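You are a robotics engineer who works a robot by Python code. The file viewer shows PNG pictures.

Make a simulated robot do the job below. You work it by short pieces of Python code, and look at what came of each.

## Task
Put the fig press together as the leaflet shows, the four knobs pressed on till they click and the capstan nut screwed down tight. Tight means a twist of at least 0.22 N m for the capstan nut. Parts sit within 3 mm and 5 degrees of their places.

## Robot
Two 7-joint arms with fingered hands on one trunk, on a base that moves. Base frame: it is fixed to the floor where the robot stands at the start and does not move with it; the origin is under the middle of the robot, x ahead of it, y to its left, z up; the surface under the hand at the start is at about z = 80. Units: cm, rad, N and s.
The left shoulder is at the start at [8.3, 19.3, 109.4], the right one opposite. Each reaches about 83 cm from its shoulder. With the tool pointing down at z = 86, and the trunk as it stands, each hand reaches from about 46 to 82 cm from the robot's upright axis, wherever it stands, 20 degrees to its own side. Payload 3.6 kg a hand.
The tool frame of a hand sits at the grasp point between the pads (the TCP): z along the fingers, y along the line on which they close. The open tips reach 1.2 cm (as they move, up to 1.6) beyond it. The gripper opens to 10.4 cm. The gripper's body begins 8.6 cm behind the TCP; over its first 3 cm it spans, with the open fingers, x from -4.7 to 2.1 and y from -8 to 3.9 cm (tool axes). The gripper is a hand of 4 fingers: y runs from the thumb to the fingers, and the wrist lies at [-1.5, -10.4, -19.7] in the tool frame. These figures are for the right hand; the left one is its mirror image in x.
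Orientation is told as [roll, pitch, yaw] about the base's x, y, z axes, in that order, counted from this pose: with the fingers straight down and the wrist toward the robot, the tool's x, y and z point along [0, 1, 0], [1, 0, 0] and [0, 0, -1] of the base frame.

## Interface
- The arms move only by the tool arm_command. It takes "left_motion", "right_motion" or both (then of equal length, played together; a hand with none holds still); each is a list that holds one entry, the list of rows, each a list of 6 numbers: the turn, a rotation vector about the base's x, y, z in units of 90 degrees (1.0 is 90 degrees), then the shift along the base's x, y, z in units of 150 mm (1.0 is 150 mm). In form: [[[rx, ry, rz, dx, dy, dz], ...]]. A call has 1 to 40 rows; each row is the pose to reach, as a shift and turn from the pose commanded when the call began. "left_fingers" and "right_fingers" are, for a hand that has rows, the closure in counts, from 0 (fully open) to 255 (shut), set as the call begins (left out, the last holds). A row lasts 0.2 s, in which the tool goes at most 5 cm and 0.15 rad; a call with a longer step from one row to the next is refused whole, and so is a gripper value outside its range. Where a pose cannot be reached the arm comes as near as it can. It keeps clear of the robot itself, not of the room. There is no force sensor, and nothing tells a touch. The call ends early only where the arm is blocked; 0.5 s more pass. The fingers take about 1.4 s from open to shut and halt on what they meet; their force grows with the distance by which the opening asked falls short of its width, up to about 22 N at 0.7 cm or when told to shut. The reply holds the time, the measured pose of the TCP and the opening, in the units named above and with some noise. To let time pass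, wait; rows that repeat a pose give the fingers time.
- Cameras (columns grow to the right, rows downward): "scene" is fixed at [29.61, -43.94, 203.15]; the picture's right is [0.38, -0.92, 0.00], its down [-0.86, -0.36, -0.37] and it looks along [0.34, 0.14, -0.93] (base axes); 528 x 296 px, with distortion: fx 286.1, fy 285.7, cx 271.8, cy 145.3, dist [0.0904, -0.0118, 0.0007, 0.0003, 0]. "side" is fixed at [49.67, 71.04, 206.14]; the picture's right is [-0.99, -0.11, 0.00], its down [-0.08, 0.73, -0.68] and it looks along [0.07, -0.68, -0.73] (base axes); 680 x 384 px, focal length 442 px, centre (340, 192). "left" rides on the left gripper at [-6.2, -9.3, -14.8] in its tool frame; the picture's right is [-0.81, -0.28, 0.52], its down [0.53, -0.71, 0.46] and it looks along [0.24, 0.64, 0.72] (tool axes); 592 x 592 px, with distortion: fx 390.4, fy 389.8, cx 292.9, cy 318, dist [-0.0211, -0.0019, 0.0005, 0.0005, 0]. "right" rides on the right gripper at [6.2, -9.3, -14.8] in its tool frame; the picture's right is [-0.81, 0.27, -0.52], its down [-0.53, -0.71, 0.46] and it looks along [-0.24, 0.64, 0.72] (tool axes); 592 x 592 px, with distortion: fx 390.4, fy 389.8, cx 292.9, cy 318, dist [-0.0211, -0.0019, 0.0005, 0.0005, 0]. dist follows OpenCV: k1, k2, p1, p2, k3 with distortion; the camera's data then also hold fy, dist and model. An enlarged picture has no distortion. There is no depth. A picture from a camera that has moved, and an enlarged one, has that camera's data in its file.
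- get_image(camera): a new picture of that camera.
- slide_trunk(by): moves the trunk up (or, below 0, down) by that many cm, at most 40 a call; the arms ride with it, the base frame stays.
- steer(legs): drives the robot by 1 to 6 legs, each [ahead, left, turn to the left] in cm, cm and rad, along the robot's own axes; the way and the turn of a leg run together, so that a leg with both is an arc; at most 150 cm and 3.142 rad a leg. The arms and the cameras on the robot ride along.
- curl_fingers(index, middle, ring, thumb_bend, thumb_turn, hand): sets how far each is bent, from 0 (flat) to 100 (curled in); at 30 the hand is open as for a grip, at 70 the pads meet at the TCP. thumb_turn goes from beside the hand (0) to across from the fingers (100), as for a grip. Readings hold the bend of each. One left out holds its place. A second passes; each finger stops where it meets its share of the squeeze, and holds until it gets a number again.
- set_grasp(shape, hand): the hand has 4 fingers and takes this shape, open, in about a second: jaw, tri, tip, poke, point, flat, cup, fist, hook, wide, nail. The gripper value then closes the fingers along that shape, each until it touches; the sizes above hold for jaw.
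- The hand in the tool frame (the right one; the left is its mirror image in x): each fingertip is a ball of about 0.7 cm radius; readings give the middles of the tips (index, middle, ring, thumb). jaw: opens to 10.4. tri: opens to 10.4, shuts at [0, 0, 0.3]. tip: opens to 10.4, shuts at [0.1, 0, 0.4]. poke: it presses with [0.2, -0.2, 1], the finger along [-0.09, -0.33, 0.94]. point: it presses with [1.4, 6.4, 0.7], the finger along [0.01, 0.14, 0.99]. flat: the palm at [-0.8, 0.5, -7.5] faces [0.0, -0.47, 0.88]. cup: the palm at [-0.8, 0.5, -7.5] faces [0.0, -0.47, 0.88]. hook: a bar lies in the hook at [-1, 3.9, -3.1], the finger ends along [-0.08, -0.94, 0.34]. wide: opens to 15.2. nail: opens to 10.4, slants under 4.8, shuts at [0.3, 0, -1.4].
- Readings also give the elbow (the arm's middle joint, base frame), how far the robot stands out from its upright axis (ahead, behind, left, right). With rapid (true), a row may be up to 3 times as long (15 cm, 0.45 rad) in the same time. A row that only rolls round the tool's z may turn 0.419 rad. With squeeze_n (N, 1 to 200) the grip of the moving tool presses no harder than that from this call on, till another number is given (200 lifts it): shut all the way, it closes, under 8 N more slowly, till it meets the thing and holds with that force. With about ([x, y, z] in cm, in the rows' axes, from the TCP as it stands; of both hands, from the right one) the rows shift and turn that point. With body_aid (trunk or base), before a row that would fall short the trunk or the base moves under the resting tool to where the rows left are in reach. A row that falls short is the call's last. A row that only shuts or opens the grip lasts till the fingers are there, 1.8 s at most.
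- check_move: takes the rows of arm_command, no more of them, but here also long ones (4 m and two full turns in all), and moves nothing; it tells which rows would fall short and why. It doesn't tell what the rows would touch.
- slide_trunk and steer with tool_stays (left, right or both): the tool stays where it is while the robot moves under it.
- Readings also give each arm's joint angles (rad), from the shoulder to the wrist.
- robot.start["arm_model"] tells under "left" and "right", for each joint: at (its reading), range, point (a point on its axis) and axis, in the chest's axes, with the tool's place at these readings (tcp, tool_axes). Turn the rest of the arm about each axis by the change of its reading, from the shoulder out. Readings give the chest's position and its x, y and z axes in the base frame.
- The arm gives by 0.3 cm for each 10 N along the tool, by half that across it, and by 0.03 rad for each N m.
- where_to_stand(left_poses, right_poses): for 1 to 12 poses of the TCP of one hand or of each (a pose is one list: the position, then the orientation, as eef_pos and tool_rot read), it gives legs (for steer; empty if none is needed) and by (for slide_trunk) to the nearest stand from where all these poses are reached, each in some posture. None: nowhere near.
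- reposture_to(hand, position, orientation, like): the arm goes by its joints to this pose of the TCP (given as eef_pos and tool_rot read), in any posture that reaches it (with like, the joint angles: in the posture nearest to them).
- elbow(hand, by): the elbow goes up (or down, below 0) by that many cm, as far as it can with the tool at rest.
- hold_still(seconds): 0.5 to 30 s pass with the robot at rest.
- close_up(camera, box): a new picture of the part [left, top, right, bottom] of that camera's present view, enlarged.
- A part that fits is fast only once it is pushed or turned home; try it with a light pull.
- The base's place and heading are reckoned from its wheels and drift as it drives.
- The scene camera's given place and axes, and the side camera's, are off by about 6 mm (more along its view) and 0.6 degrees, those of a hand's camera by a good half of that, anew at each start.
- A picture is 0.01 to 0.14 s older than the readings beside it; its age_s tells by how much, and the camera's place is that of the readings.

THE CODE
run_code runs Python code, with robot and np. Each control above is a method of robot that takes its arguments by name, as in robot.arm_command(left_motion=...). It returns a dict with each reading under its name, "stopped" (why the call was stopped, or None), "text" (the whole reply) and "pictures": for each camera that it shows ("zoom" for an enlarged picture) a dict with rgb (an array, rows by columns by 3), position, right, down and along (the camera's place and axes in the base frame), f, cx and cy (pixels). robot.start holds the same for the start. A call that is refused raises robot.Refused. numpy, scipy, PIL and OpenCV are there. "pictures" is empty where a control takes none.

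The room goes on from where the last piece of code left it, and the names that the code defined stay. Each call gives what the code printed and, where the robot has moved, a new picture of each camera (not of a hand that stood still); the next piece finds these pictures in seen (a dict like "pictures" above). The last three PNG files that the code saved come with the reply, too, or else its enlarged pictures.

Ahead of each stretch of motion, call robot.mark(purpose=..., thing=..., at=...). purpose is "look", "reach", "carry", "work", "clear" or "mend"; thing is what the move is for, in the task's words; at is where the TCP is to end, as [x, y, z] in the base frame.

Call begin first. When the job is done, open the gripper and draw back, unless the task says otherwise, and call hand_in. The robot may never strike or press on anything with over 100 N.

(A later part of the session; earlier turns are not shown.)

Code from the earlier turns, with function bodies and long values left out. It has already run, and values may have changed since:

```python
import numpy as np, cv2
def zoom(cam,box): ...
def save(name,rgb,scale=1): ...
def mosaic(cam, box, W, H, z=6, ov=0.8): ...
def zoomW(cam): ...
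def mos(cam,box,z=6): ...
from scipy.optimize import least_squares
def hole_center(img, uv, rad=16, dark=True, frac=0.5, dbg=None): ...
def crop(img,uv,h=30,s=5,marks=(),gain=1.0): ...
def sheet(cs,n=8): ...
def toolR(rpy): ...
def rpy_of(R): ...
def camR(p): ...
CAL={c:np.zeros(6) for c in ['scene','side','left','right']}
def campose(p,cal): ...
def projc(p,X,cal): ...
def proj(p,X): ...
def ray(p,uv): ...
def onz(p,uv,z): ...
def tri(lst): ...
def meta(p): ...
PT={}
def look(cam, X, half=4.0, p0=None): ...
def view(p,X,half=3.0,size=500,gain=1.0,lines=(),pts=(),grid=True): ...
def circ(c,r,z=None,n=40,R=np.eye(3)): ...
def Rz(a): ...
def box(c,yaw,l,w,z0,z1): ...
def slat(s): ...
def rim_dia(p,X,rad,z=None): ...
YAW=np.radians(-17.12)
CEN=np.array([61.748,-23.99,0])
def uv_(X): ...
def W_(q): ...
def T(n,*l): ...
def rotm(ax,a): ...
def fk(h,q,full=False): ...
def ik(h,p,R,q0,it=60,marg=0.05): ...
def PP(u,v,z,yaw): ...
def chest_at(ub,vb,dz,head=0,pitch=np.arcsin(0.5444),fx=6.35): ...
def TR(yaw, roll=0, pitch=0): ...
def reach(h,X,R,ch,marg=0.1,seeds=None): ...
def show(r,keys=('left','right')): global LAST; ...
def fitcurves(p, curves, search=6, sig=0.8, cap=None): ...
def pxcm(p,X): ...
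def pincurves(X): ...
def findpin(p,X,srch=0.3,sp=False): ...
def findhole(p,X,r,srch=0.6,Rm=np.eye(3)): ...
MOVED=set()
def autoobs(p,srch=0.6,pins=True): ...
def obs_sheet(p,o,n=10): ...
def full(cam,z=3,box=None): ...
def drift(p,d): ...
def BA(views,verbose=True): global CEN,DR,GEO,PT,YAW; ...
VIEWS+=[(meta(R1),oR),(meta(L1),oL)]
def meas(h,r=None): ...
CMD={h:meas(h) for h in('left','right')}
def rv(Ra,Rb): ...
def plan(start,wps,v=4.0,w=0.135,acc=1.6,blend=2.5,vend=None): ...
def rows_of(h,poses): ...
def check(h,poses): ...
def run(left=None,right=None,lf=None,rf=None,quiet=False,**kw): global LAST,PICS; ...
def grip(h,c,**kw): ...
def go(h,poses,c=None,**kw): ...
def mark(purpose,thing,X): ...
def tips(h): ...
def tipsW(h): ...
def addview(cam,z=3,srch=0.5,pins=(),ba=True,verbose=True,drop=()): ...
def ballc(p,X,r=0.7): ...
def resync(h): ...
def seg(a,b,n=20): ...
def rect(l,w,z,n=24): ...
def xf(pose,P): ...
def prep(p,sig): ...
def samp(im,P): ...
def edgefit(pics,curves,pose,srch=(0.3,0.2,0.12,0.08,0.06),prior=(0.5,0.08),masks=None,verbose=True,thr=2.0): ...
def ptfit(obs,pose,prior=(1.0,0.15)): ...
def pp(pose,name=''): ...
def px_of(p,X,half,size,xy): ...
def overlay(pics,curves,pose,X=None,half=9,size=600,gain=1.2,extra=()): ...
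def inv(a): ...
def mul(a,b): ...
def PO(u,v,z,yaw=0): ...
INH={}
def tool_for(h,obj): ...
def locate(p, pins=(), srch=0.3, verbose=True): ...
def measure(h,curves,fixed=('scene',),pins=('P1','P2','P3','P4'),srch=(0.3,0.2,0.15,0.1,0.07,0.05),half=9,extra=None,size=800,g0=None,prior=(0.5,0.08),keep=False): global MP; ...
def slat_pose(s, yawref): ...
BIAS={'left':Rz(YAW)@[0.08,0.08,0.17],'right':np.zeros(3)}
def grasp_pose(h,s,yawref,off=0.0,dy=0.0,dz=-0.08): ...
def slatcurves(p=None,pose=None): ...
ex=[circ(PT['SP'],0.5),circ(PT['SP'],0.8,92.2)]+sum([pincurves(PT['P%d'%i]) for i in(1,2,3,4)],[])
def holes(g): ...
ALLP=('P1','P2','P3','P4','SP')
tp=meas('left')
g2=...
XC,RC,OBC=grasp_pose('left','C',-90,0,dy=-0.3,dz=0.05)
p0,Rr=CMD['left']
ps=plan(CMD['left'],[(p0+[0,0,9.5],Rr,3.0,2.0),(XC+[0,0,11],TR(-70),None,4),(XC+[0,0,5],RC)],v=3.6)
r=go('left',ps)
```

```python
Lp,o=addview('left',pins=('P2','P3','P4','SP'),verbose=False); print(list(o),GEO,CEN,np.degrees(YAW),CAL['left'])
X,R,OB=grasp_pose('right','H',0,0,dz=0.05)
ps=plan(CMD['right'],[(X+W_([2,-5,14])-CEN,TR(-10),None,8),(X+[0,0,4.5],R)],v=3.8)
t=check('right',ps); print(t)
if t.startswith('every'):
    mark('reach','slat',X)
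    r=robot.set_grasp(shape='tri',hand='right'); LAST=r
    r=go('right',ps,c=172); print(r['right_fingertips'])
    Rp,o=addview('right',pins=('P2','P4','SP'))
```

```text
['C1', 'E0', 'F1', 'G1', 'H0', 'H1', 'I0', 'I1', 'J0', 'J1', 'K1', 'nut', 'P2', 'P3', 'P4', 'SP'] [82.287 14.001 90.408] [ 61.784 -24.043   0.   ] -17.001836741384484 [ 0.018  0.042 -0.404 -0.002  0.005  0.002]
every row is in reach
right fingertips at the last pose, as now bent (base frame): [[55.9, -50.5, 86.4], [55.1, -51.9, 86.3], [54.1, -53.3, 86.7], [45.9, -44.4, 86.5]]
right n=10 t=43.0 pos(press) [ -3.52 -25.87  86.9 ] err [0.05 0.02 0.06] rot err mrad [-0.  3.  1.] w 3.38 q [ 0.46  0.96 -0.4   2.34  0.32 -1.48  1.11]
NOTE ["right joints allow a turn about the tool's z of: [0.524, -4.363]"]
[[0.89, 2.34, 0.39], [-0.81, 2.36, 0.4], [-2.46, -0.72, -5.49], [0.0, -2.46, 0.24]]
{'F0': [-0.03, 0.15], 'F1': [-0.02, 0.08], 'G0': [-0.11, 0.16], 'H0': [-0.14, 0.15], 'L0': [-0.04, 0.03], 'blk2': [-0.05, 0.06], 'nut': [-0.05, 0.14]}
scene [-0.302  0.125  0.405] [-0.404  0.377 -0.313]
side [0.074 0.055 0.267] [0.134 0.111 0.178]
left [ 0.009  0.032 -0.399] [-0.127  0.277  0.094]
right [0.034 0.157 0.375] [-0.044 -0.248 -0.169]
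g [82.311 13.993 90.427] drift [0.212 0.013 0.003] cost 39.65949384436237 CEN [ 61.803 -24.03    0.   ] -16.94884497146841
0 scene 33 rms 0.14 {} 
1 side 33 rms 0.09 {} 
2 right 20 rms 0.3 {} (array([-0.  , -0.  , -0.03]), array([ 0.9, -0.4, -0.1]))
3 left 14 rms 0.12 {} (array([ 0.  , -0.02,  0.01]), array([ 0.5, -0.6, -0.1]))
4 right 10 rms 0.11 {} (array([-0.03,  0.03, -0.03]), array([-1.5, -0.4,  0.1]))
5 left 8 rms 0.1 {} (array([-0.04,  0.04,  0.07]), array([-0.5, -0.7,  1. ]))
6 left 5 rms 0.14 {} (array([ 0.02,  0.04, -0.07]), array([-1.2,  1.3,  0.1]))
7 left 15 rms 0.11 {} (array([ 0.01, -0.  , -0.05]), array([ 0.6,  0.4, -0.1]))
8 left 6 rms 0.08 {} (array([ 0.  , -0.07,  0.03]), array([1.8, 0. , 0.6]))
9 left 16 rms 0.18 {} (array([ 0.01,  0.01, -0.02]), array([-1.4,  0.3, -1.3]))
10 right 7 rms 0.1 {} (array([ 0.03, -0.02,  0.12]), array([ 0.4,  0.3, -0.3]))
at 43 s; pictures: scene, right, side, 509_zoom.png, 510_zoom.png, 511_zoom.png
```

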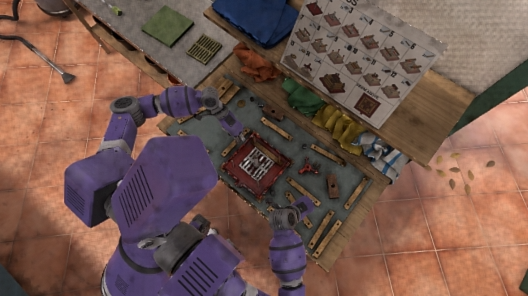

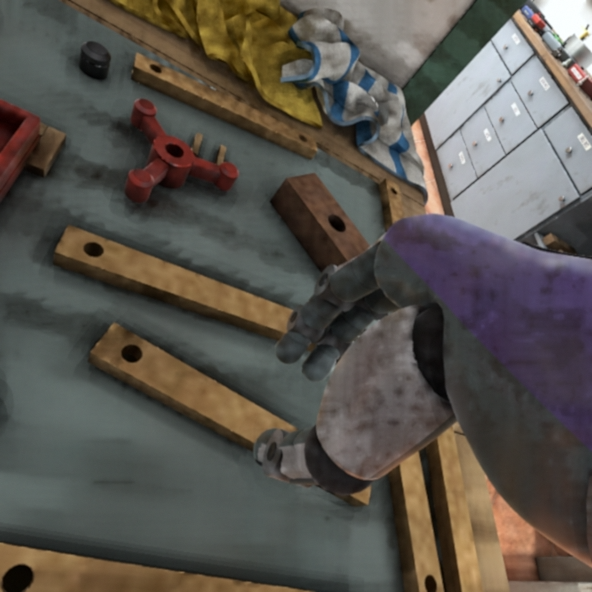

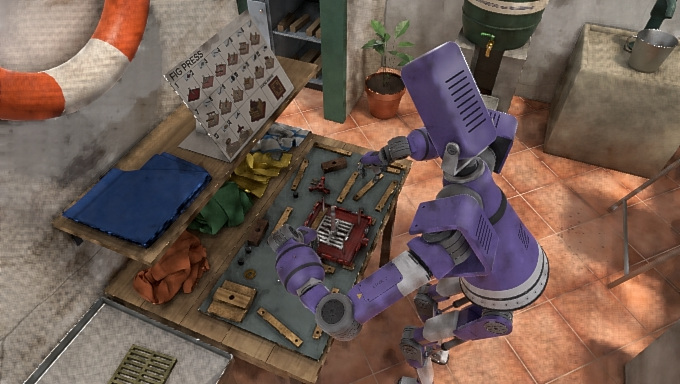

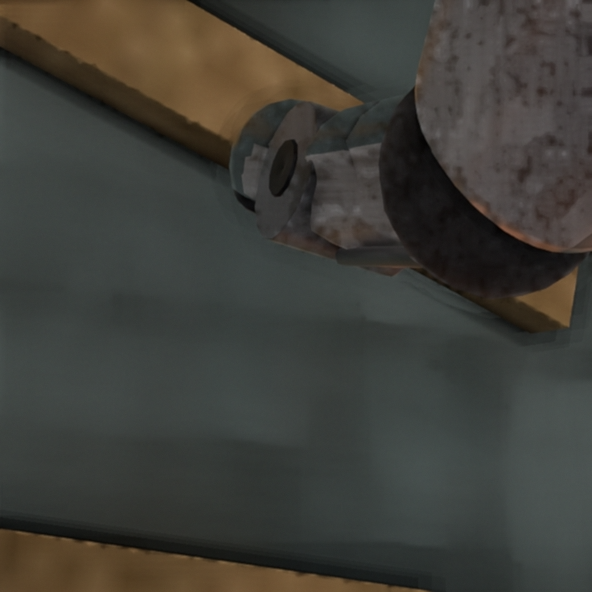

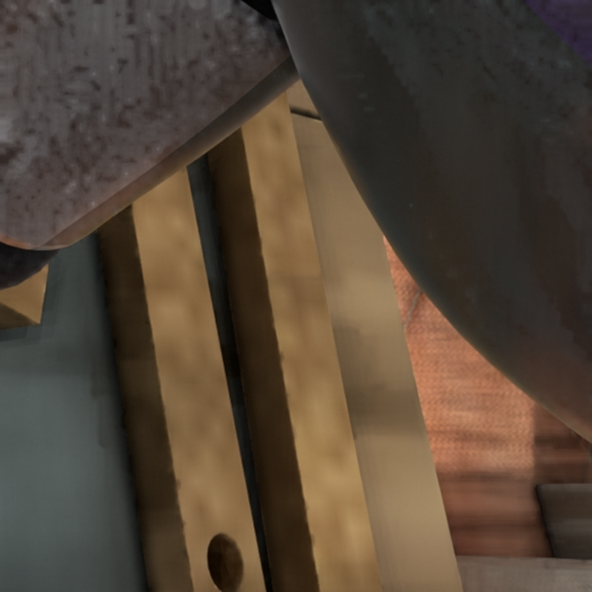

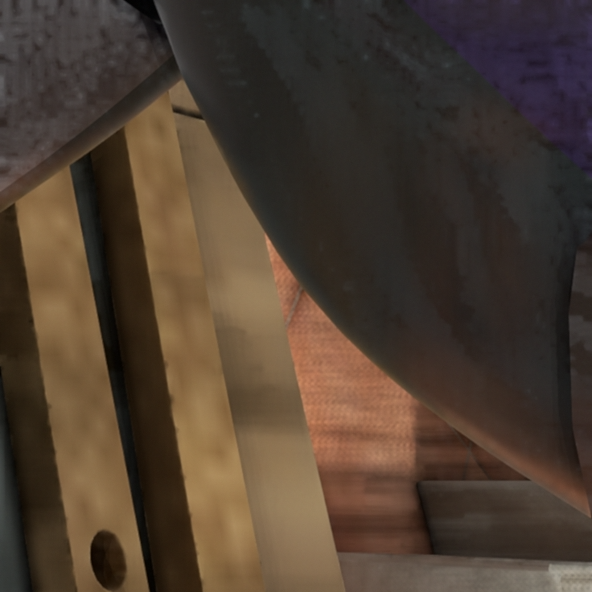

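```python
ZP=GEO[2]
BIAS['right']=Rz(YAW)@[0.03,0.0,0.06]
X,R,OB=grasp_pose('right','H',0,0,dz=0.03)
r=go('right',plan(CMD['right'],[(X,R,1.5)]))
r=grip('right',255); print(r['right_fingertips'])
MOVED.add('H'); INH['right']=mul(inv(CMD['right']),OB)
t1=tool_for('right',PO(-7,0,ZP+1.2+0.8))
ps=plan(CMD['right'],[(W_([-3.0,-25.5,t1[0][2]+0.6]),R,None,7),(W_([-3.8,-13,t1[0][2]+0.7]),TR(-4),None,6),(t1[0]+[0,0,0.6],t1[1],None,2),t1],v=3.6)
for p,R_ in ps: print(uv_(mul((p,R_),INH['right'])[0]).round(1),end=' ')
t=check('right',ps); print(t)
if t.startswith('every'):
    mark('carry','slat',W_([-7,0,84.3]))
    r=go('right',ps); print(r['right_fingertips'])
    g2=measure('right',slatcurves,fixed=('scene','side'),pins=ALLP,half=10,size=660,srch=(0.6,0.5,0.4,0.3,0.2,0.15,0.1,0.07,0.05),keep=True); print(holes(g2))
```

```text
right n=4 t=44.1 pos(press) [ -3.52 -25.85  82.35] err [0.08 0.02 0.07] rot err mrad [-0.  2.  0.] w 3.4 q [ 0.4   0.92 -0.45  2.24  0.22 -1.36  1.11]
NOTE ["right joints allow a turn about the tool's z of: [1.745, -4.189]"]
right n=1 t=44.8 pos(press) [ -3.6  -25.73  82.5 ] err [-0.    0.15  0.22] rot err mrad [2. 4. 2.] w 2.26 q [ 0.4   0.92 -0.45  2.24  0.22 -1.36  1.11]
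NOTE ["right joints allow a turn about the tool's z of: [1.745, -4.189]"]
[[0.91, 1.7, 0.38], [-0.83, 1.66, 0.34], [-2.46, -0.72, -5.49], [0.02, -2.31, 0.28]]
[ -3.5 -25.8  83.5] [ -3.4 -25.7  86.1] [ -3.2 -25.2  89.5] [ -3.2 -23.2  92.1] [ -3.3 -19.9  93.1] [ -3.6 -16.5  93.1] [ -4.  -13.1  93.1] [-4.6 -9.8 93.1] [-5.4 -6.5 93.1] [-6.2 -3.1 93.1] [-6.8 -0.7 93. ] [-7.  -0.  92.4] every row is in reach
right fingertips at the last pose, as now bent (base frame): [[56.7, -21.5, 91.9], [56.1, -23.1, 91.9], [53.7, -24.1, 97.8], [52.9, -21.4, 91.9]]
right n=12 t=48.0 pos(press) [-7.15 -0.01 92.34] err [-0.12 -0.01 -0.06] rot err mrad [2. 1. 1.] w 0.94 q [ 1.21  0.38 -1.25  2.34  0.28 -2.    1.39]
NOTE ["right joints allow a turn about the tool's z of: [0.0, -4.712]"]
[[0.94, 1.0, 0.39], [-1.0, 0.97, 0.42], [-2.46, -0.38, -6.46], [-0.08, -1.87, 0.27]]
landmarks {'C1': 2.1, 'E0': 0.5, 'E1': 1.1, 'blk1': 0.4, 'wash': 1.2, 'P1': 2.6, 'P2': 9.9, 'P3': 29.6, 'P4': 8.2, 'SP': 0.4} dv [ 0.06 -0.03  0.05] [-0.   0.   0.2]
inliers ['right 48/88', 'scene 64/148', 'side 60/130'] sd [0.006 0.007 0.011] [0.15 0.37 0.05]
 pos [-7.191 -0.067 92.4  ] yaw 0.29 up-axis lean deg (u,v) [-11.38  -0.2 ]
[[-6.991  6.937 91.24 ]
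 [-6.914 -7.062 91.207]]
at 48 s; pictures: scene, right, side, a.png
```

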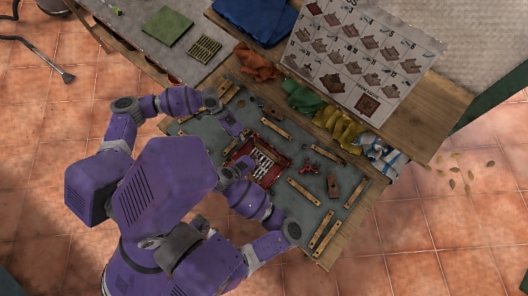

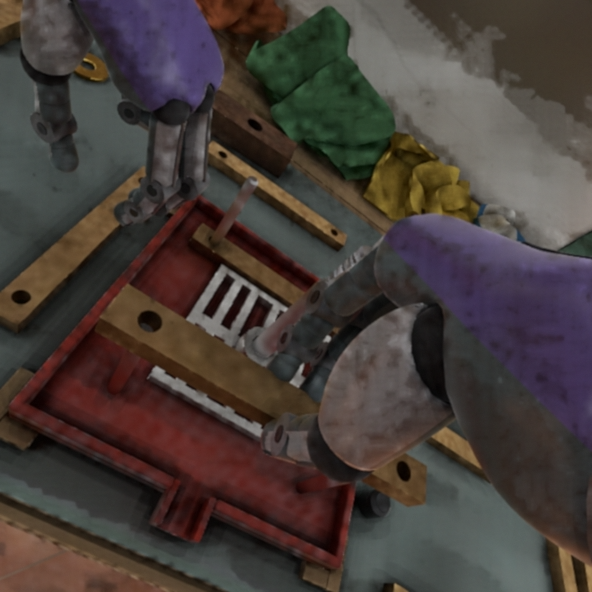

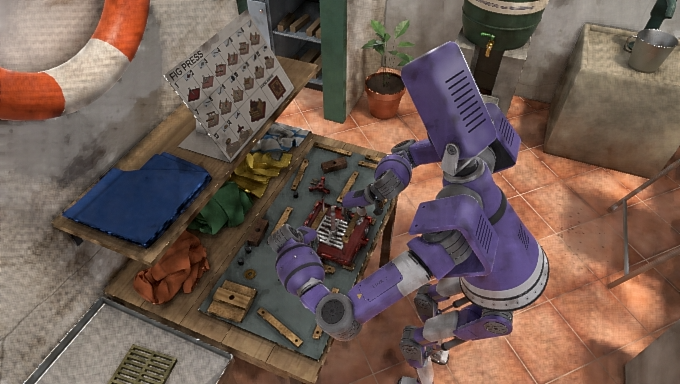

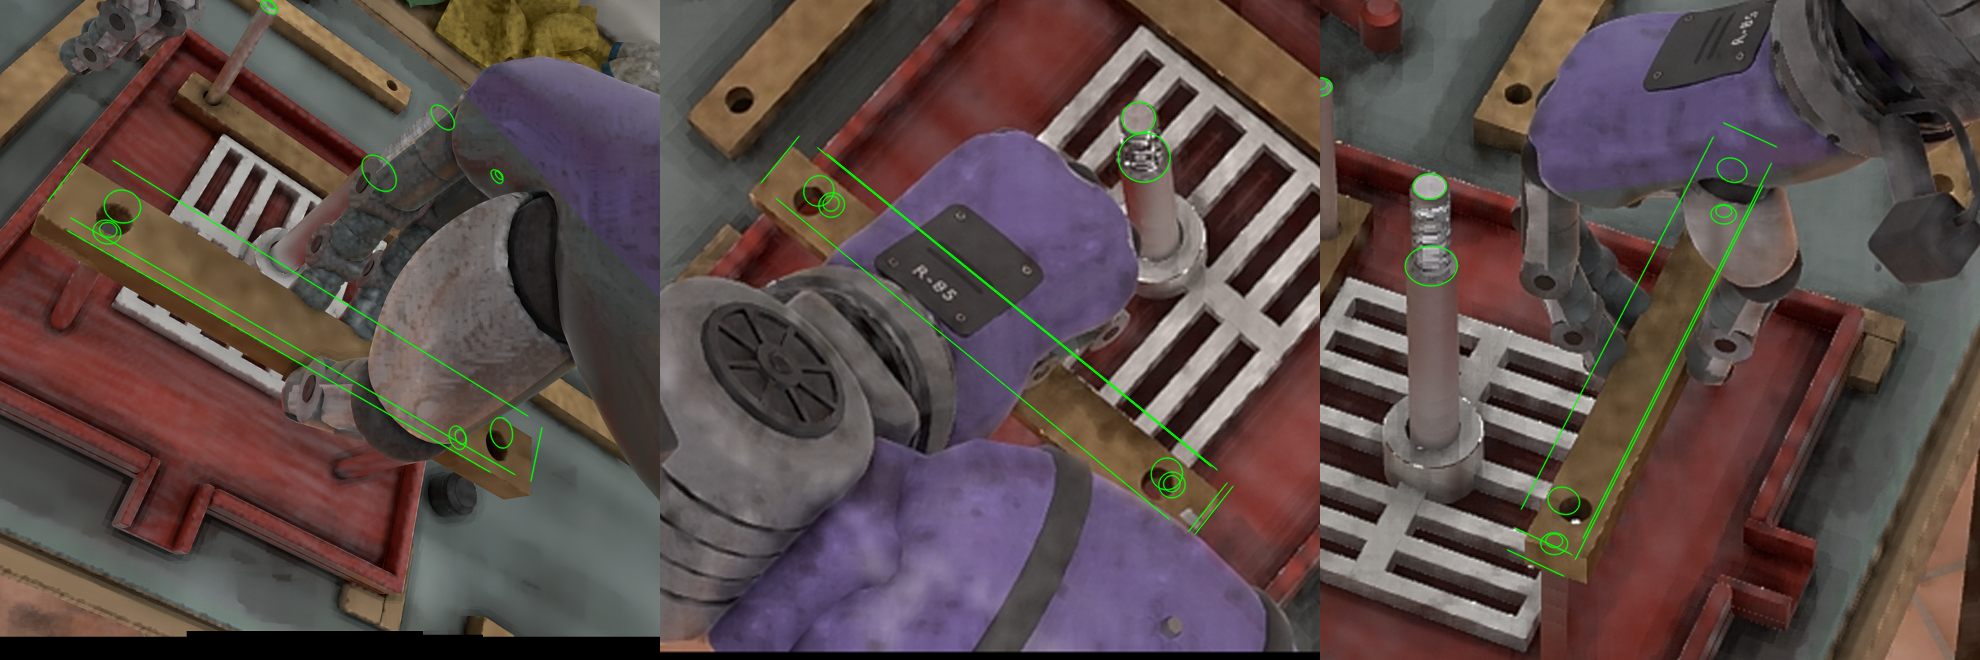

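```python
def slatfit(pics,g0,verbose=True,srch=0.9):
    obs=[]
    for p in pics:
        for s_ in(1,-1):
            P=np.array([0,7.*s_,0]); u=findhole(p,xf(g0,P),0.475,srch,g0[1])
            if u is not None: obs.append((p,P,u))
    if verbose: print('holes seen',[(p['cam'],int(P[1])) for p,P,u in obs])
    g=g0
    if obs:
        g,res=ptfit(obs,g0,prior=(0.4,0.05))
        if verbose: print('res',res.round(1))
    return edgefit(pics,slatcurves,g,srch=(0.25,0.2,0.15,0.1,0.07,0.05),verbose=verbose)
def mslat(h,fixed=('scene','side'),g0=None,keep=False,other=False,fit=slatfit):
    global MP
    Hp=full(h); o=locate(Hp,ALLP)
    if keep and len(o)>=3: VIEWS.append(({k:v for k,v in meta(Hp).items() if k!='dv'},o))
    g0=g0 or mul(CMD[h],INH[h]); MP=[Hp]+[look(c,g0[0],10) for c in fixed]
    g=fit(MP,g0); pp(g); print('hole mouths',holes(g).round(2).tolist())
    save('a.png',sheet(overlay(MP,slatcurves,g,half=10,size=660,extra=ex),len(MP)))
    return g
ex=[circ(PT['SP'],0.5)]+[circ(PT['P%d'%i],0.25) for i in(1,2,3,4)]
g2=mslat('right')
print(mul(inv(meas('right')),g2)[0])
```

```text
landmarks {'C1': 2.6, 'E0': 0.5, 'E1': 1.3, 'blk1': 0.3, 'wash': 1.2, 'P1': 2.6, 'P2': 10.0, 'P3': 28.0, 'P4': 8.0, 'SP': 0.3} dv [ 0.06 -0.02  0.04] [ 0.2  0.3 -0. ]
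holes seen [('right', 7), ('right', -7), ('scene', 7), ('side', 7)]
res [-1.5 -0.3  0.  -0.   2.2  0.8 -0.1 -1.2]
inliers ['right 89/159', 'scene 87/165', 'side 90/161'] sd [0.004 0.006 0.009] [0.11 0.28 0.04]
 pos [-7.586 -0.058 92.237] yaw 0.22 up-axis lean deg (u,v) [ 0.6  -0.09]
hole mouths [[-7.63, 6.94, 91.05], [-7.57, -7.06, 91.03]]
[-0.043 -0.436  0.104]
at 48 s; pictures: a.png
```

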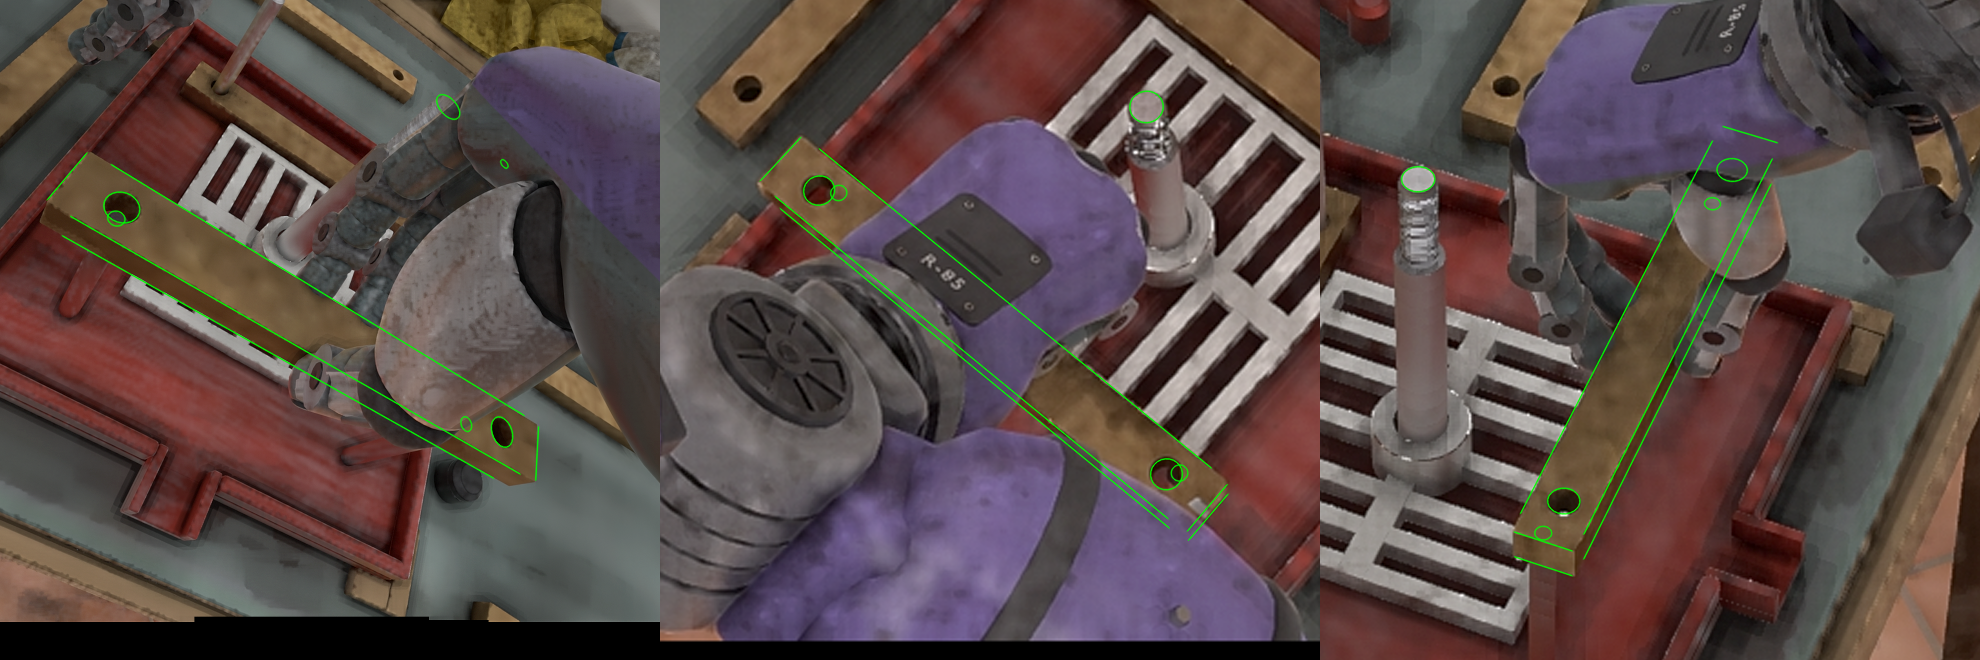

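```python
def engage(h,g,u,v,yaw,depth=0.5):
    INH[h]=mul(inv(CMD[h]),g)
    return go(h,plan(CMD[h],[tool_for(h,PO(u,v,ZP+1.2+0.3,yaw))+(0.6,0.1),tool_for(h,PO(u,v,ZP+1.2-depth,yaw))+(0.45,)]))
r=engage('right',g2,-7,0,0)
g2=mslat('right')
```

```text
right n=3 t=48.9 pos(press) [-6.39 -0.04 91.08] err [ 0.06 -0.09 -0.21] rot err mrad [2. 4. 5.] w 0.94 q [ 1.2   0.4  -1.27  2.31  0.26 -1.96  1.38]
NOTE ["right joints allow a turn about the tool's z of: [0.0, -4.712]"]
landmarks {'C1': 2.2, 'E0': 0.2, 'E1': 1.4, 'blk1': 0.2, 'P1': 1.6, 'P2': 8.9, 'P3': 0.4, 'P4': 9.6, 'SP': 16.8} dv [-0.09  0.03  0.14] [3.1 3.1 4.3]
holes seen [('right', 7), ('right', -7), ('scene', 7), ('scene', -7), ('side', 7)]
res [ 0.2 -0.4  0.2 -0.2 -0.6 -0.3  0.7  1.1  0.2  0.8]
inliers ['right 99/160', 'scene 118/164', 'side 116/168'] sd [0.004 0.005 0.008] [0.1  0.27 0.04]
 pos [-6.872 -0.047 91.003] yaw 0.11 up-axis lean deg (u,v) [ 1.29 -0.82]
hole mouths [[-6.91, 6.97, 89.9], [-6.89, -7.03, 89.7]]
at 49 s; pictures: scene, right, side, a.png
```

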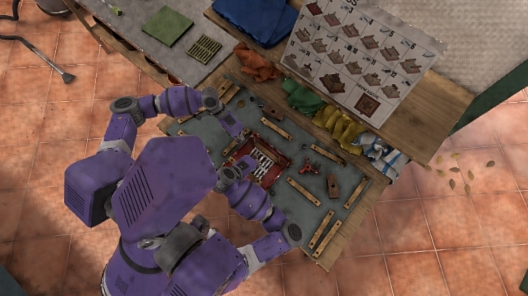

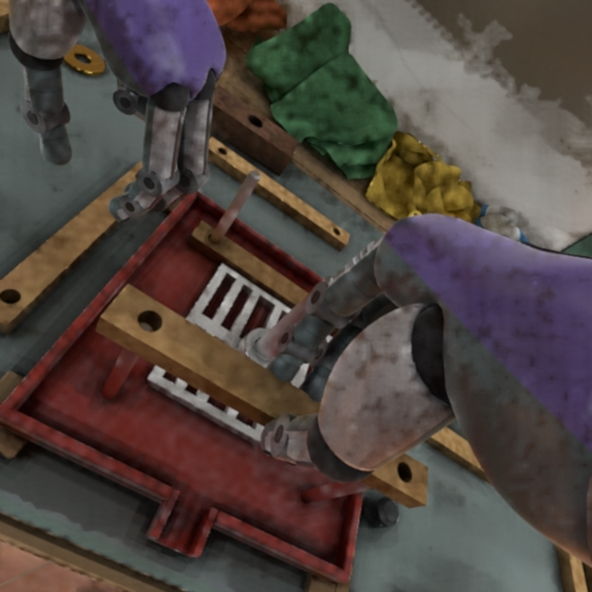

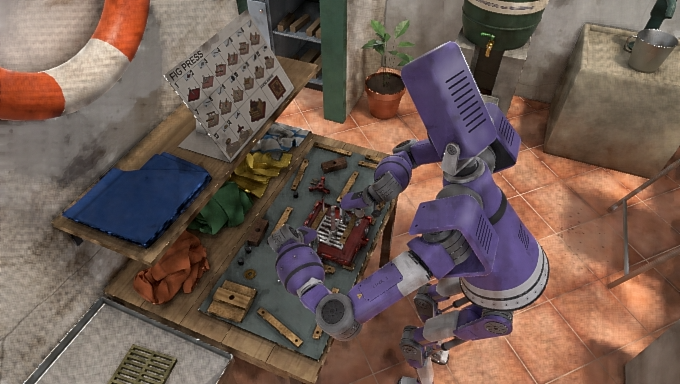

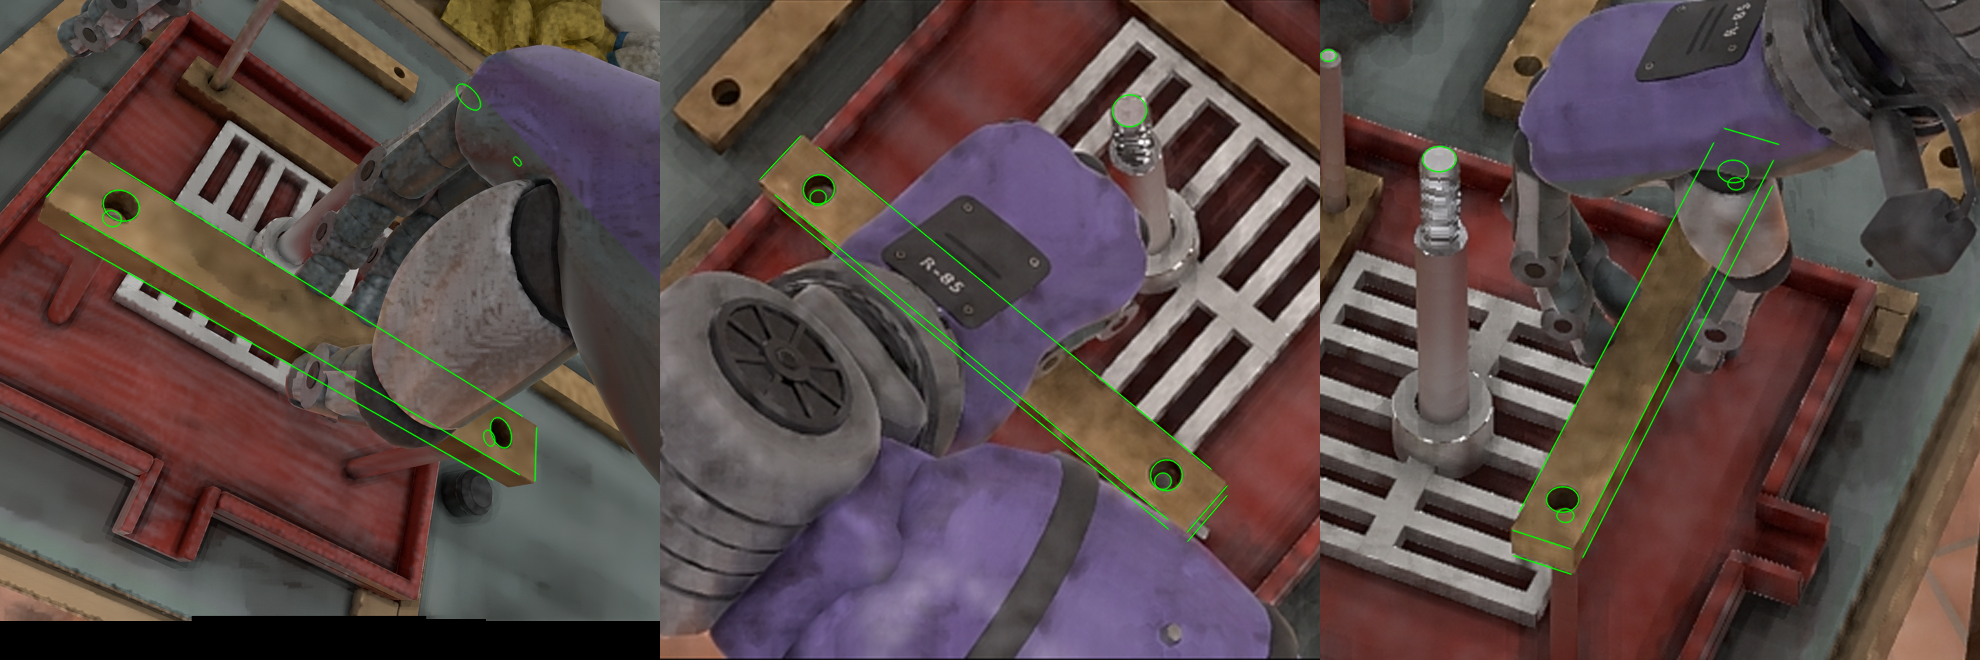

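```python
HPOLY=np.array([(270,355),(318,268),(380,230),(405,208),(600,248),(600,580),(515,510),(455,440),(375,492),(250,478),(248,425),(305,395)],np.float32)
def inhand(p,u):
    q=(np.asarray(u,float)-[p['cx'],p['cy']])/p['f']*390.4
    if p['cam']=='left': q[0]=-q[0]
    return cv2.pointPolygonTest(HPOLY,(float(q[0]+292.9),float(q[1]+318)),False)>=0
HIDE=set()
def locate(p,pins=(),srch=0.3,verbose=True):
    o={k:u for k,u in autoobs(p,srch).items() if not inhand(p,u)}
    for k in pins:
        if k in HIDE or inhand(p,proj(p,PT[k])): continue
        u=findpin(p,PT[k],0.25,sp=k=='SP')
        if u is not None: o[k]=u
    if not o: return o
    X=np.array([PT[k] for k in o]); U=np.array(list(o.values())); sg=0.8*p['f']/1171
    f=lambda x:np.r_[((projc(p,X,CAL[p['cam']]+x)-U)/sg).ravel(),x[:3]/0.06,x[3:]/0.002]
    s=least_squares(f,np.zeros(6),loss='soft_l1',f_scale=1.0); s=least_squares(f,s.x,loss='cauchy',f_scale=2.0); p['dv']=s.x
    e=(projc(p,X,CAL[p['cam']]+s.x)-U)
    if verbose: print('landmarks',{k:float(np.linalg.norm(v).round(1)) for k,v in zip(o,e)},'dv',s.x[:3].round(2),(s.x[3:]*1000).round(1))
    return {k:o[k] for k,v in zip(o,e) if np.linalg.norm(v)<2.5*p['f']/1171}
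def seat(h,g,u,v,yaw,z):
    # keep the present line (pins guide it), level the slat on the way
    INH[h]=mul(inv(CMD[h]),g)
    return go(h,plan(CMD[h],[tool_for(h,PO(u,v,z,yaw))+(1.7,)]))
r=seat('right',g2,-7,0,0,84.35)
g=mslat('right',fit=lambda P,g0:edgefit(P,slatcurves,g0,srch=(0.25,0.2,0.15,0.1,0.07,0.05)))
if abs(g[0][2]-84.35)<0.3:
    mark('clear','slat',CMD['right'][0]+[0,0,9])
    r=grip('right',178); print(r['right_fingertips'])
```

```text
right n=5 t=50.4 pos(press) [-6.55  0.15 84.52] err [ 0.03  0.05 -0.13] rot err mrad [2. 6. 1.] w 0.96 q [ 1.11  0.43 -1.4   2.2   0.09 -1.79  1.43]
NOTE ["right joints allow a turn about the tool's z of: [0.349, -4.712]"]
landmarks {'E0': 0.5, 'E1': 1.2, 'blk1': 1.3, 'P1': 3.1, 'P3': 0.1, 'SP': 13.5} dv [-0.03 -0.02  0.01] [-0.6  1.4  0.2]
inliers ['right 80/131', 'scene 108/166', 'side 80/148'] sd [0.006 0.006 0.011] [0.13 0.26 0.05]
 pos [-6.942  0.042 84.238] yaw -0.20 up-axis lean deg (u,v) [-0.57  0.27]
hole mouths [[-6.91, 7.04, 83.01], [-6.95, -6.96, 83.07]]
right n=1 t=51.8 pos(press) [-6.56  0.15 84.52] err [ 0.02  0.06 -0.13] rot err mrad [2. 6. 1.] w 3.2 q [ 1.11  0.43 -1.4   2.2   0.09 -1.79  1.43]
NOTE ["right joints allow a turn about the tool's z of: [0.349, -4.712]"]
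[[0.85, 2.24, 0.39], [-0.88, 2.32, 0.37], [-2.49, -0.62, -5.61], [0.06, -2.47, 0.31]]
at 52 s; pictures: scene, right, side, a.png
```

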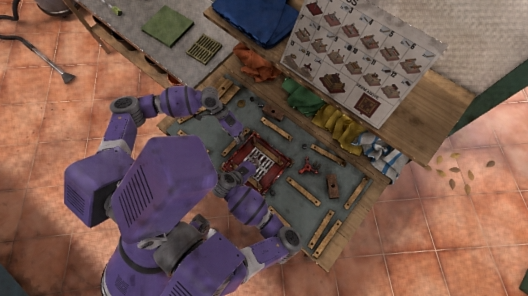

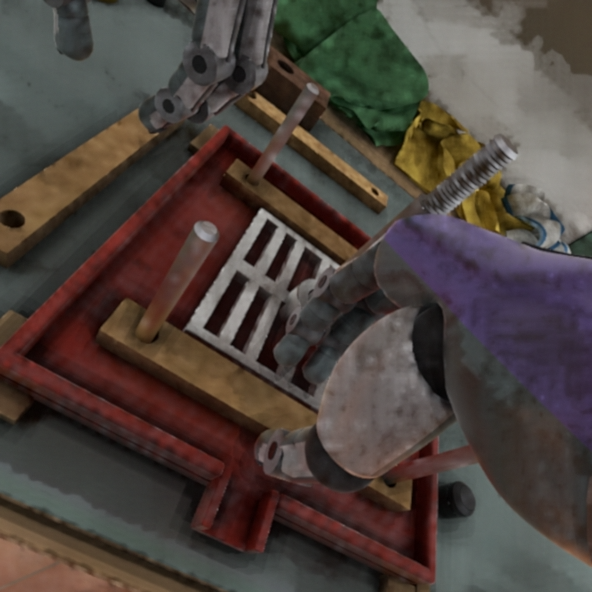

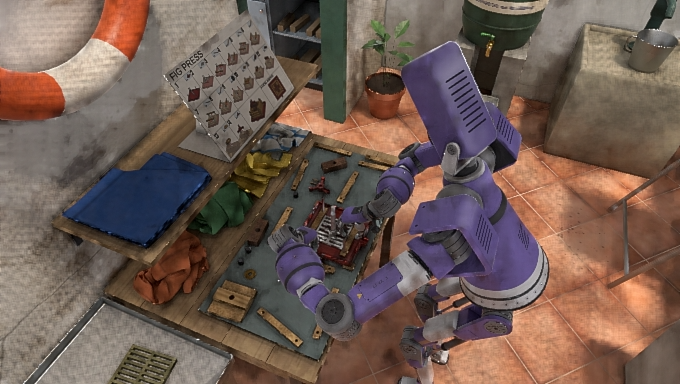

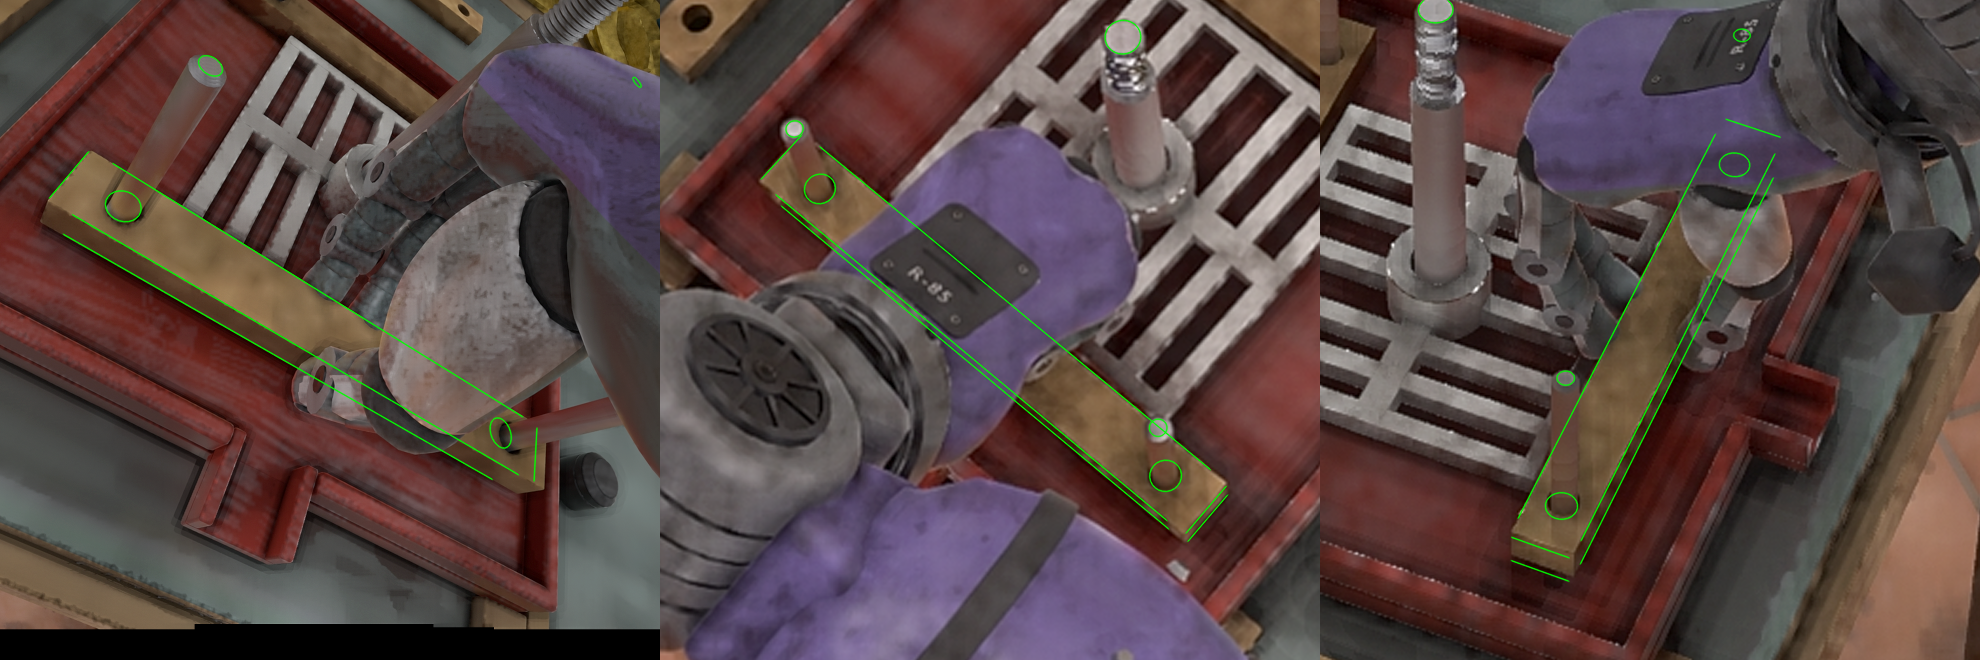

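```python
BIAS['right']=Rz(YAW)@[0.0,0.0,-0.05]
def dP(u,v,z): return W_([u,v,z])-CEN
X,R,OB=grasp_pose('right','K',90,-1.0,dy=-0.13,dz=0.12)
p0,Rr=CMD['right']
ps=plan(CMD['right'],[(p0+[0,0,9.0],Rr,3.0,1.6),(W_([-4,-16,93.3]),TR(35),None,6),(X+[0,0,9],TR(85),None,5),(X+[0,0,2.5],R,None,1)],v=3.8)
for p,R_ in ps: print(uv_(p).round(1),end=' ')
t=check('right',ps); print(t)
if t.startswith('every'):
    mark('reach','slat',X)
    r=go('right',ps,c=186); print(r['right_fingertips'])
    Rp=full('right'); o=locate(Rp,ALLP); print({k:(uv_(onz(dict(Rp,dv=0),u,PT[k][2]))-uv_(PT[k]))[:2].round(2).tolist() for k,u in o.items()})
    print(uv_(tipsW('right')))
    Sp=look('scene',X,10); save('a.png',view(Sp,X,10,600,1.3,grid=False))
```

```text
[-6.6  0.1 85.9] [-6.6  0.1 88.4] [-6.6  0.1 91.3] [-6.4 -1.  93.6] [-5.9 -4.3 93.6] [-5.3 -7.7 93.5] [ -4.8 -11.   93.4] [ -4.4 -14.5  93.3] [ -4.1 -18.   93.1] [ -4.  -21.7  92.9] [ -4.1 -25.3  92.6] [ -4.1 -28.9  92.4] [ -4.1 -32.5  92.1] [ -4.1 -36.1  91.9] [ -4.1 -39.6  91.3] [ -4.1 -41.8  88.6] [ -4.1 -41.8  86.1] [ -4.1 -41.8  85. ] every row is in reach
right fingertips at the last pose, as now bent (base frame): [[45.4, -60.4, 84.5], [47.2, -60.8, 84.5], [47.8, -64.2, 90.5], [44.9, -65.1, 84.6]]
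right n=18 t=55.9 pos(press) [ -4.01 -41.72  84.77] err [ 0.13  0.09 -0.21] rot err mrad [-5.  0.  0.] w 2.72 q [ 1.16  1.3  -1.05  1.3   2.11 -1.32 -1.79]
NOTE ["right joints allow a turn about the tool's z of: [1.047, -1.745]"]
[[0.92, 2.0, 0.34], [-0.88, 2.1, 0.34], [-2.57, -0.66, -5.54], [0.04, -2.18, 0.27]]
landmarks {'B0': 0.5, 'I0': 0.1, 'I1': 0.1, 'J1': 0.3, 'K1': 0.3, 'L1': 0.6, 'plate': 0.4, 'blk1': 0.1, 'P1': 0.4, 'P2': 0.5, 'P3': 0.5, 'P4': 0.3, 'SP': 1.0} dv [-0.39 -0.16  0.03] [1.4 2.1 1.9]
{'B0': [0.22, -0.54], 'I0': [0.33, 0.04], 'I1': [0.35, 0.04], 'J1': [0.37, 0.02], 'K1': [0.37, -0.0], 'L1': [0.53, 0.02], 'plate': [0.1, -0.55], 'blk1': [0.26, -0.07], 'P1': [0.28, -0.1], 'P2': [0.38, 0.11], 'P3': [0.27, -0.14], 'P4': [0.32, 0.12], 'SP': [0.39, 0.47]}
[[ -4.931 -39.723  84.42 ]
 [ -3.131 -39.626  84.42 ]
 [ -1.446 -42.36   90.313]
 [ -4.059 -43.904  84.511]]
at 56 s; pictures: scene, right, side, a.png
```

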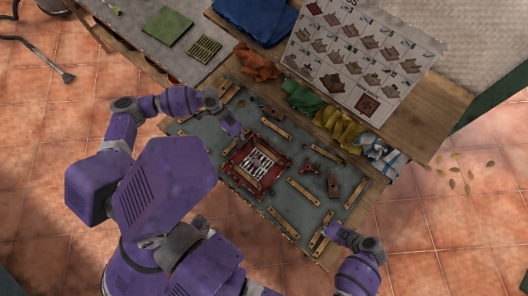

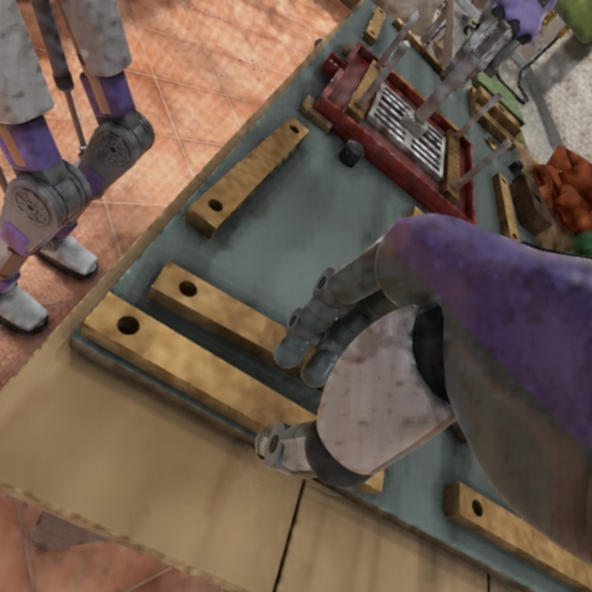

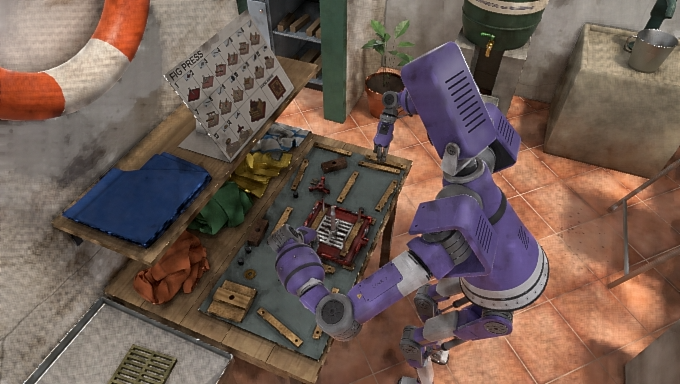

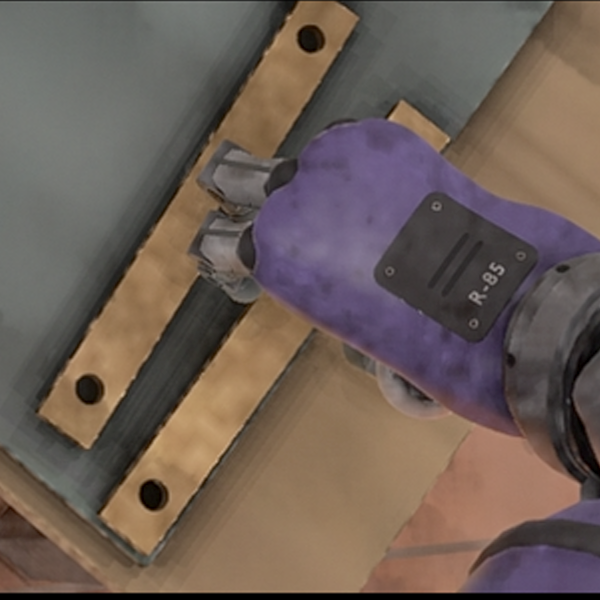

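```python
o.pop('SP',None)
VIEWS.append(({k:v for k,v in meta(Rp).items() if k!='dv'},o)); s=BA(VIEWS)
Rp['dv']=VIEWS[-1][0]['dv0']
tw=tipsW('right'); X_=meas('right')[0]
Dp=look('side',X_,6)
save('a.png',sheet([view(p,X_,5,600,1.4,lines=[ballc(p,t) for t in tw],grid=False) for p in(Rp,Sp,Dp)],3))
```

```text
scene [-0.241  0.037  0.569] [-0.399  0.341 -0.458]
side [0.263 0.086 0.431] [ 0.142 -0.002  0.076]
left [-0.021  0.03  -0.36 ] [-0.169  0.194 -0.007]
right [-0.015  0.049  0.494] [ 0.055 -0.272 -0.233]
g [82.33  13.978 90.435] drift [ 0.211 -0.065  0.003] cost 54.76118690622189 CEN [ 61.891 -24.005   0.   ] -16.802596326646704
0 scene 33 rms 0.17 {} 
1 side 33 rms 0.12 {} 
2 right 20 rms 0.25 {} (array([ 0.01, -0.01, -0.05]), array([ 0.4, -0.6, -0.6]))
3 left 14 rms 0.12 {} (array([ 0.01, -0.02,  0.03]), array([ 0.2, -0.4,  0. ]))
4 right 10 rms 0.12 {} (array([-0.02,  0.03, -0.03]), array([-1.3, -0.6, -0.5]))
5 left 8 rms 0.12 {} (array([-0.05,  0.04,  0.1 ]), array([-0.7, -0.7,  0.8]))
6 left 5 rms 0.14 {} (array([ 0.03,  0.02, -0.09]), array([-0.7,  1.4,  0.1]))
7 left 15 rms 0.11 {} (array([-0.01, -0.01, -0.04]), array([ 1.4, -0.1, -0.2]))
8 left 6 rms 0.1 {} (array([-0.02, -0.08,  0.04]), array([1.2, 0. , 0.5]))
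9 left 16 rms 0.18 {} (array([ 0.03,  0.03, -0.05]), array([-2. ,  0.3, -1.4]))
10 right 7 rms 0.08 {} (array([ 0.03, -0.03,  0.08]), array([ 0.5, -0.1, -0.7]))
11 right 6 rms 0.32 {} (array([0.1 , 0.  , 0.02]), array([-0.5, -0.6,  0.2]))
12 right 12 rms 0.17 {} (array([-0.13,  0.01,  0.02]), array([1. , 1.4, 1.1]))
at 56 s; pictures: a.png
```

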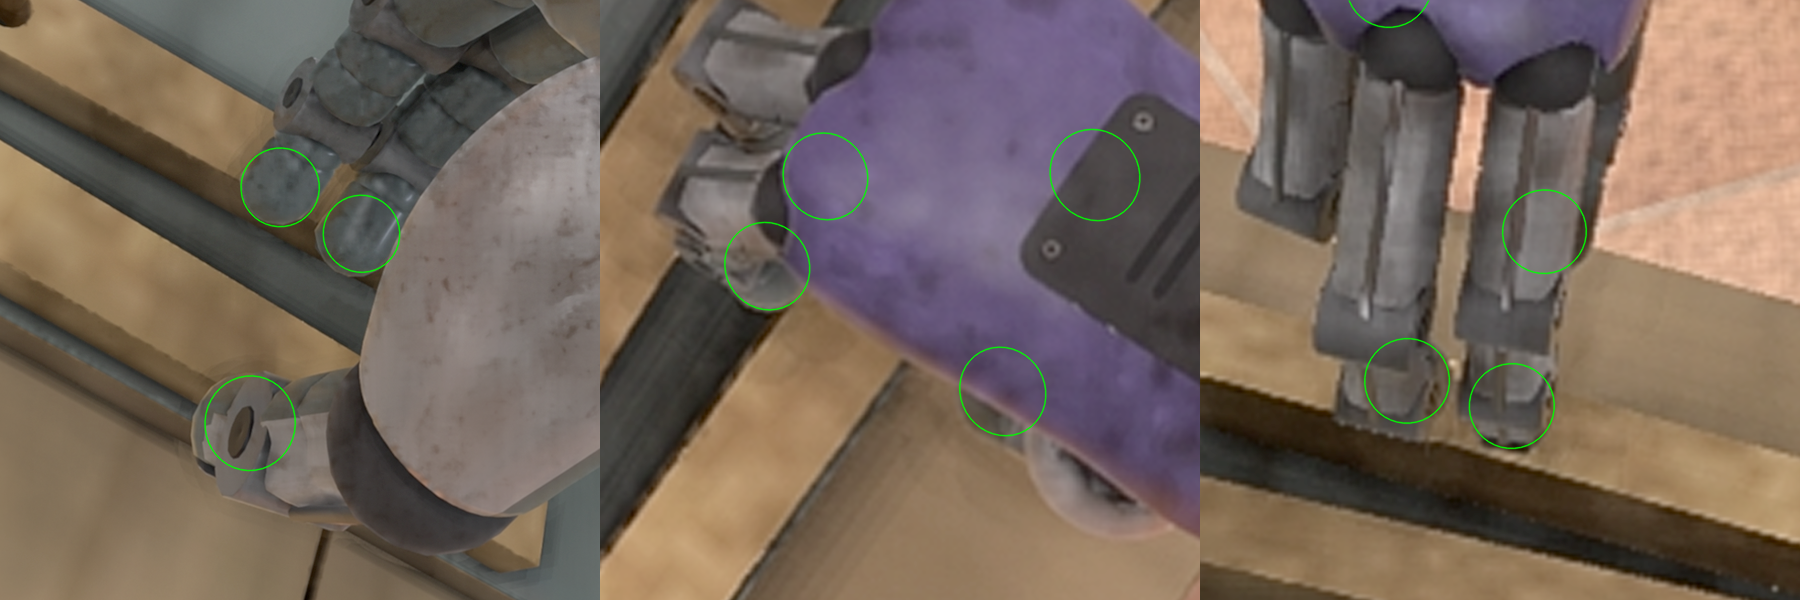

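```python
def truepose(p,h):
    A=campose(p,CAL[h]+p.get('dv',0)); B=campose(p,CAL[h]); return mul(mul(A,inv(B)),meas(h))
def setbias(p,h):
    tp=truepose(p,h); BIAS[h]=tp[0]-CMD[h][0]; print('bias',h,(BIAS[h]@Rz(YAW)).round(2),(rv(CMD[h][1],tp[1])@Rz(YAW)*1000).round(0))
ZP=GEO[2]; ex=[circ(PT['SP'],0.5)]+[circ(PT['P%d'%i],0.25) for i in(1,2,3,4)]
setbias(Rp,'right')
X,R,OB=grasp_pose('right','K',90,-1.0,dy=-0.13,dz=0.12)
r=go('right',plan(CMD['right'],[(X,R,1.0)]))
def close(h,w=1.75,**kw):
    r=grip(h,255,**kw)
    if r[h+'_width']>w:
        r=run(**{h:[CMD[h]]*2})
    print(r[h+'_fingertips']); return r
e=meas('right')[0]-CMD['right'][0]
if e[2]<0.15:
    r=close('right')
```

```text
bias right [ 0.04  0.08 -0.28] [-3.  0. -0.]
right n=3 t=56.9 pos(press) [ -4.03 -41.99  82.7 ] err [ 0.14 -0.15 -0.03] rot err mrad [-5. -2. -2.] w 2.69 q [ 1.14  1.25 -1.05  1.24  2.1  -1.31 -1.83]
NOTE ["right joints allow a turn about the tool's z of: [1.047, -1.571]"]
right n=1 t=58.0 pos(press) [ -3.98 -41.88  82.59] err [ 0.19 -0.04 -0.14] rot err mrad [-8. -2. -2.] w 1.59 q [ 1.14  1.25 -1.05  1.24  2.1  -1.31 -1.83]
NOTE ["right joints allow a turn about the tool's z of: [1.047, -1.571]"]
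[[0.91, 1.62, 0.31], [-0.77, 1.41, 0.42], [-2.58, -0.71, -5.76], [0.0, -1.32, 0.26]]
at 58 s; pictures: scene, right, side
```

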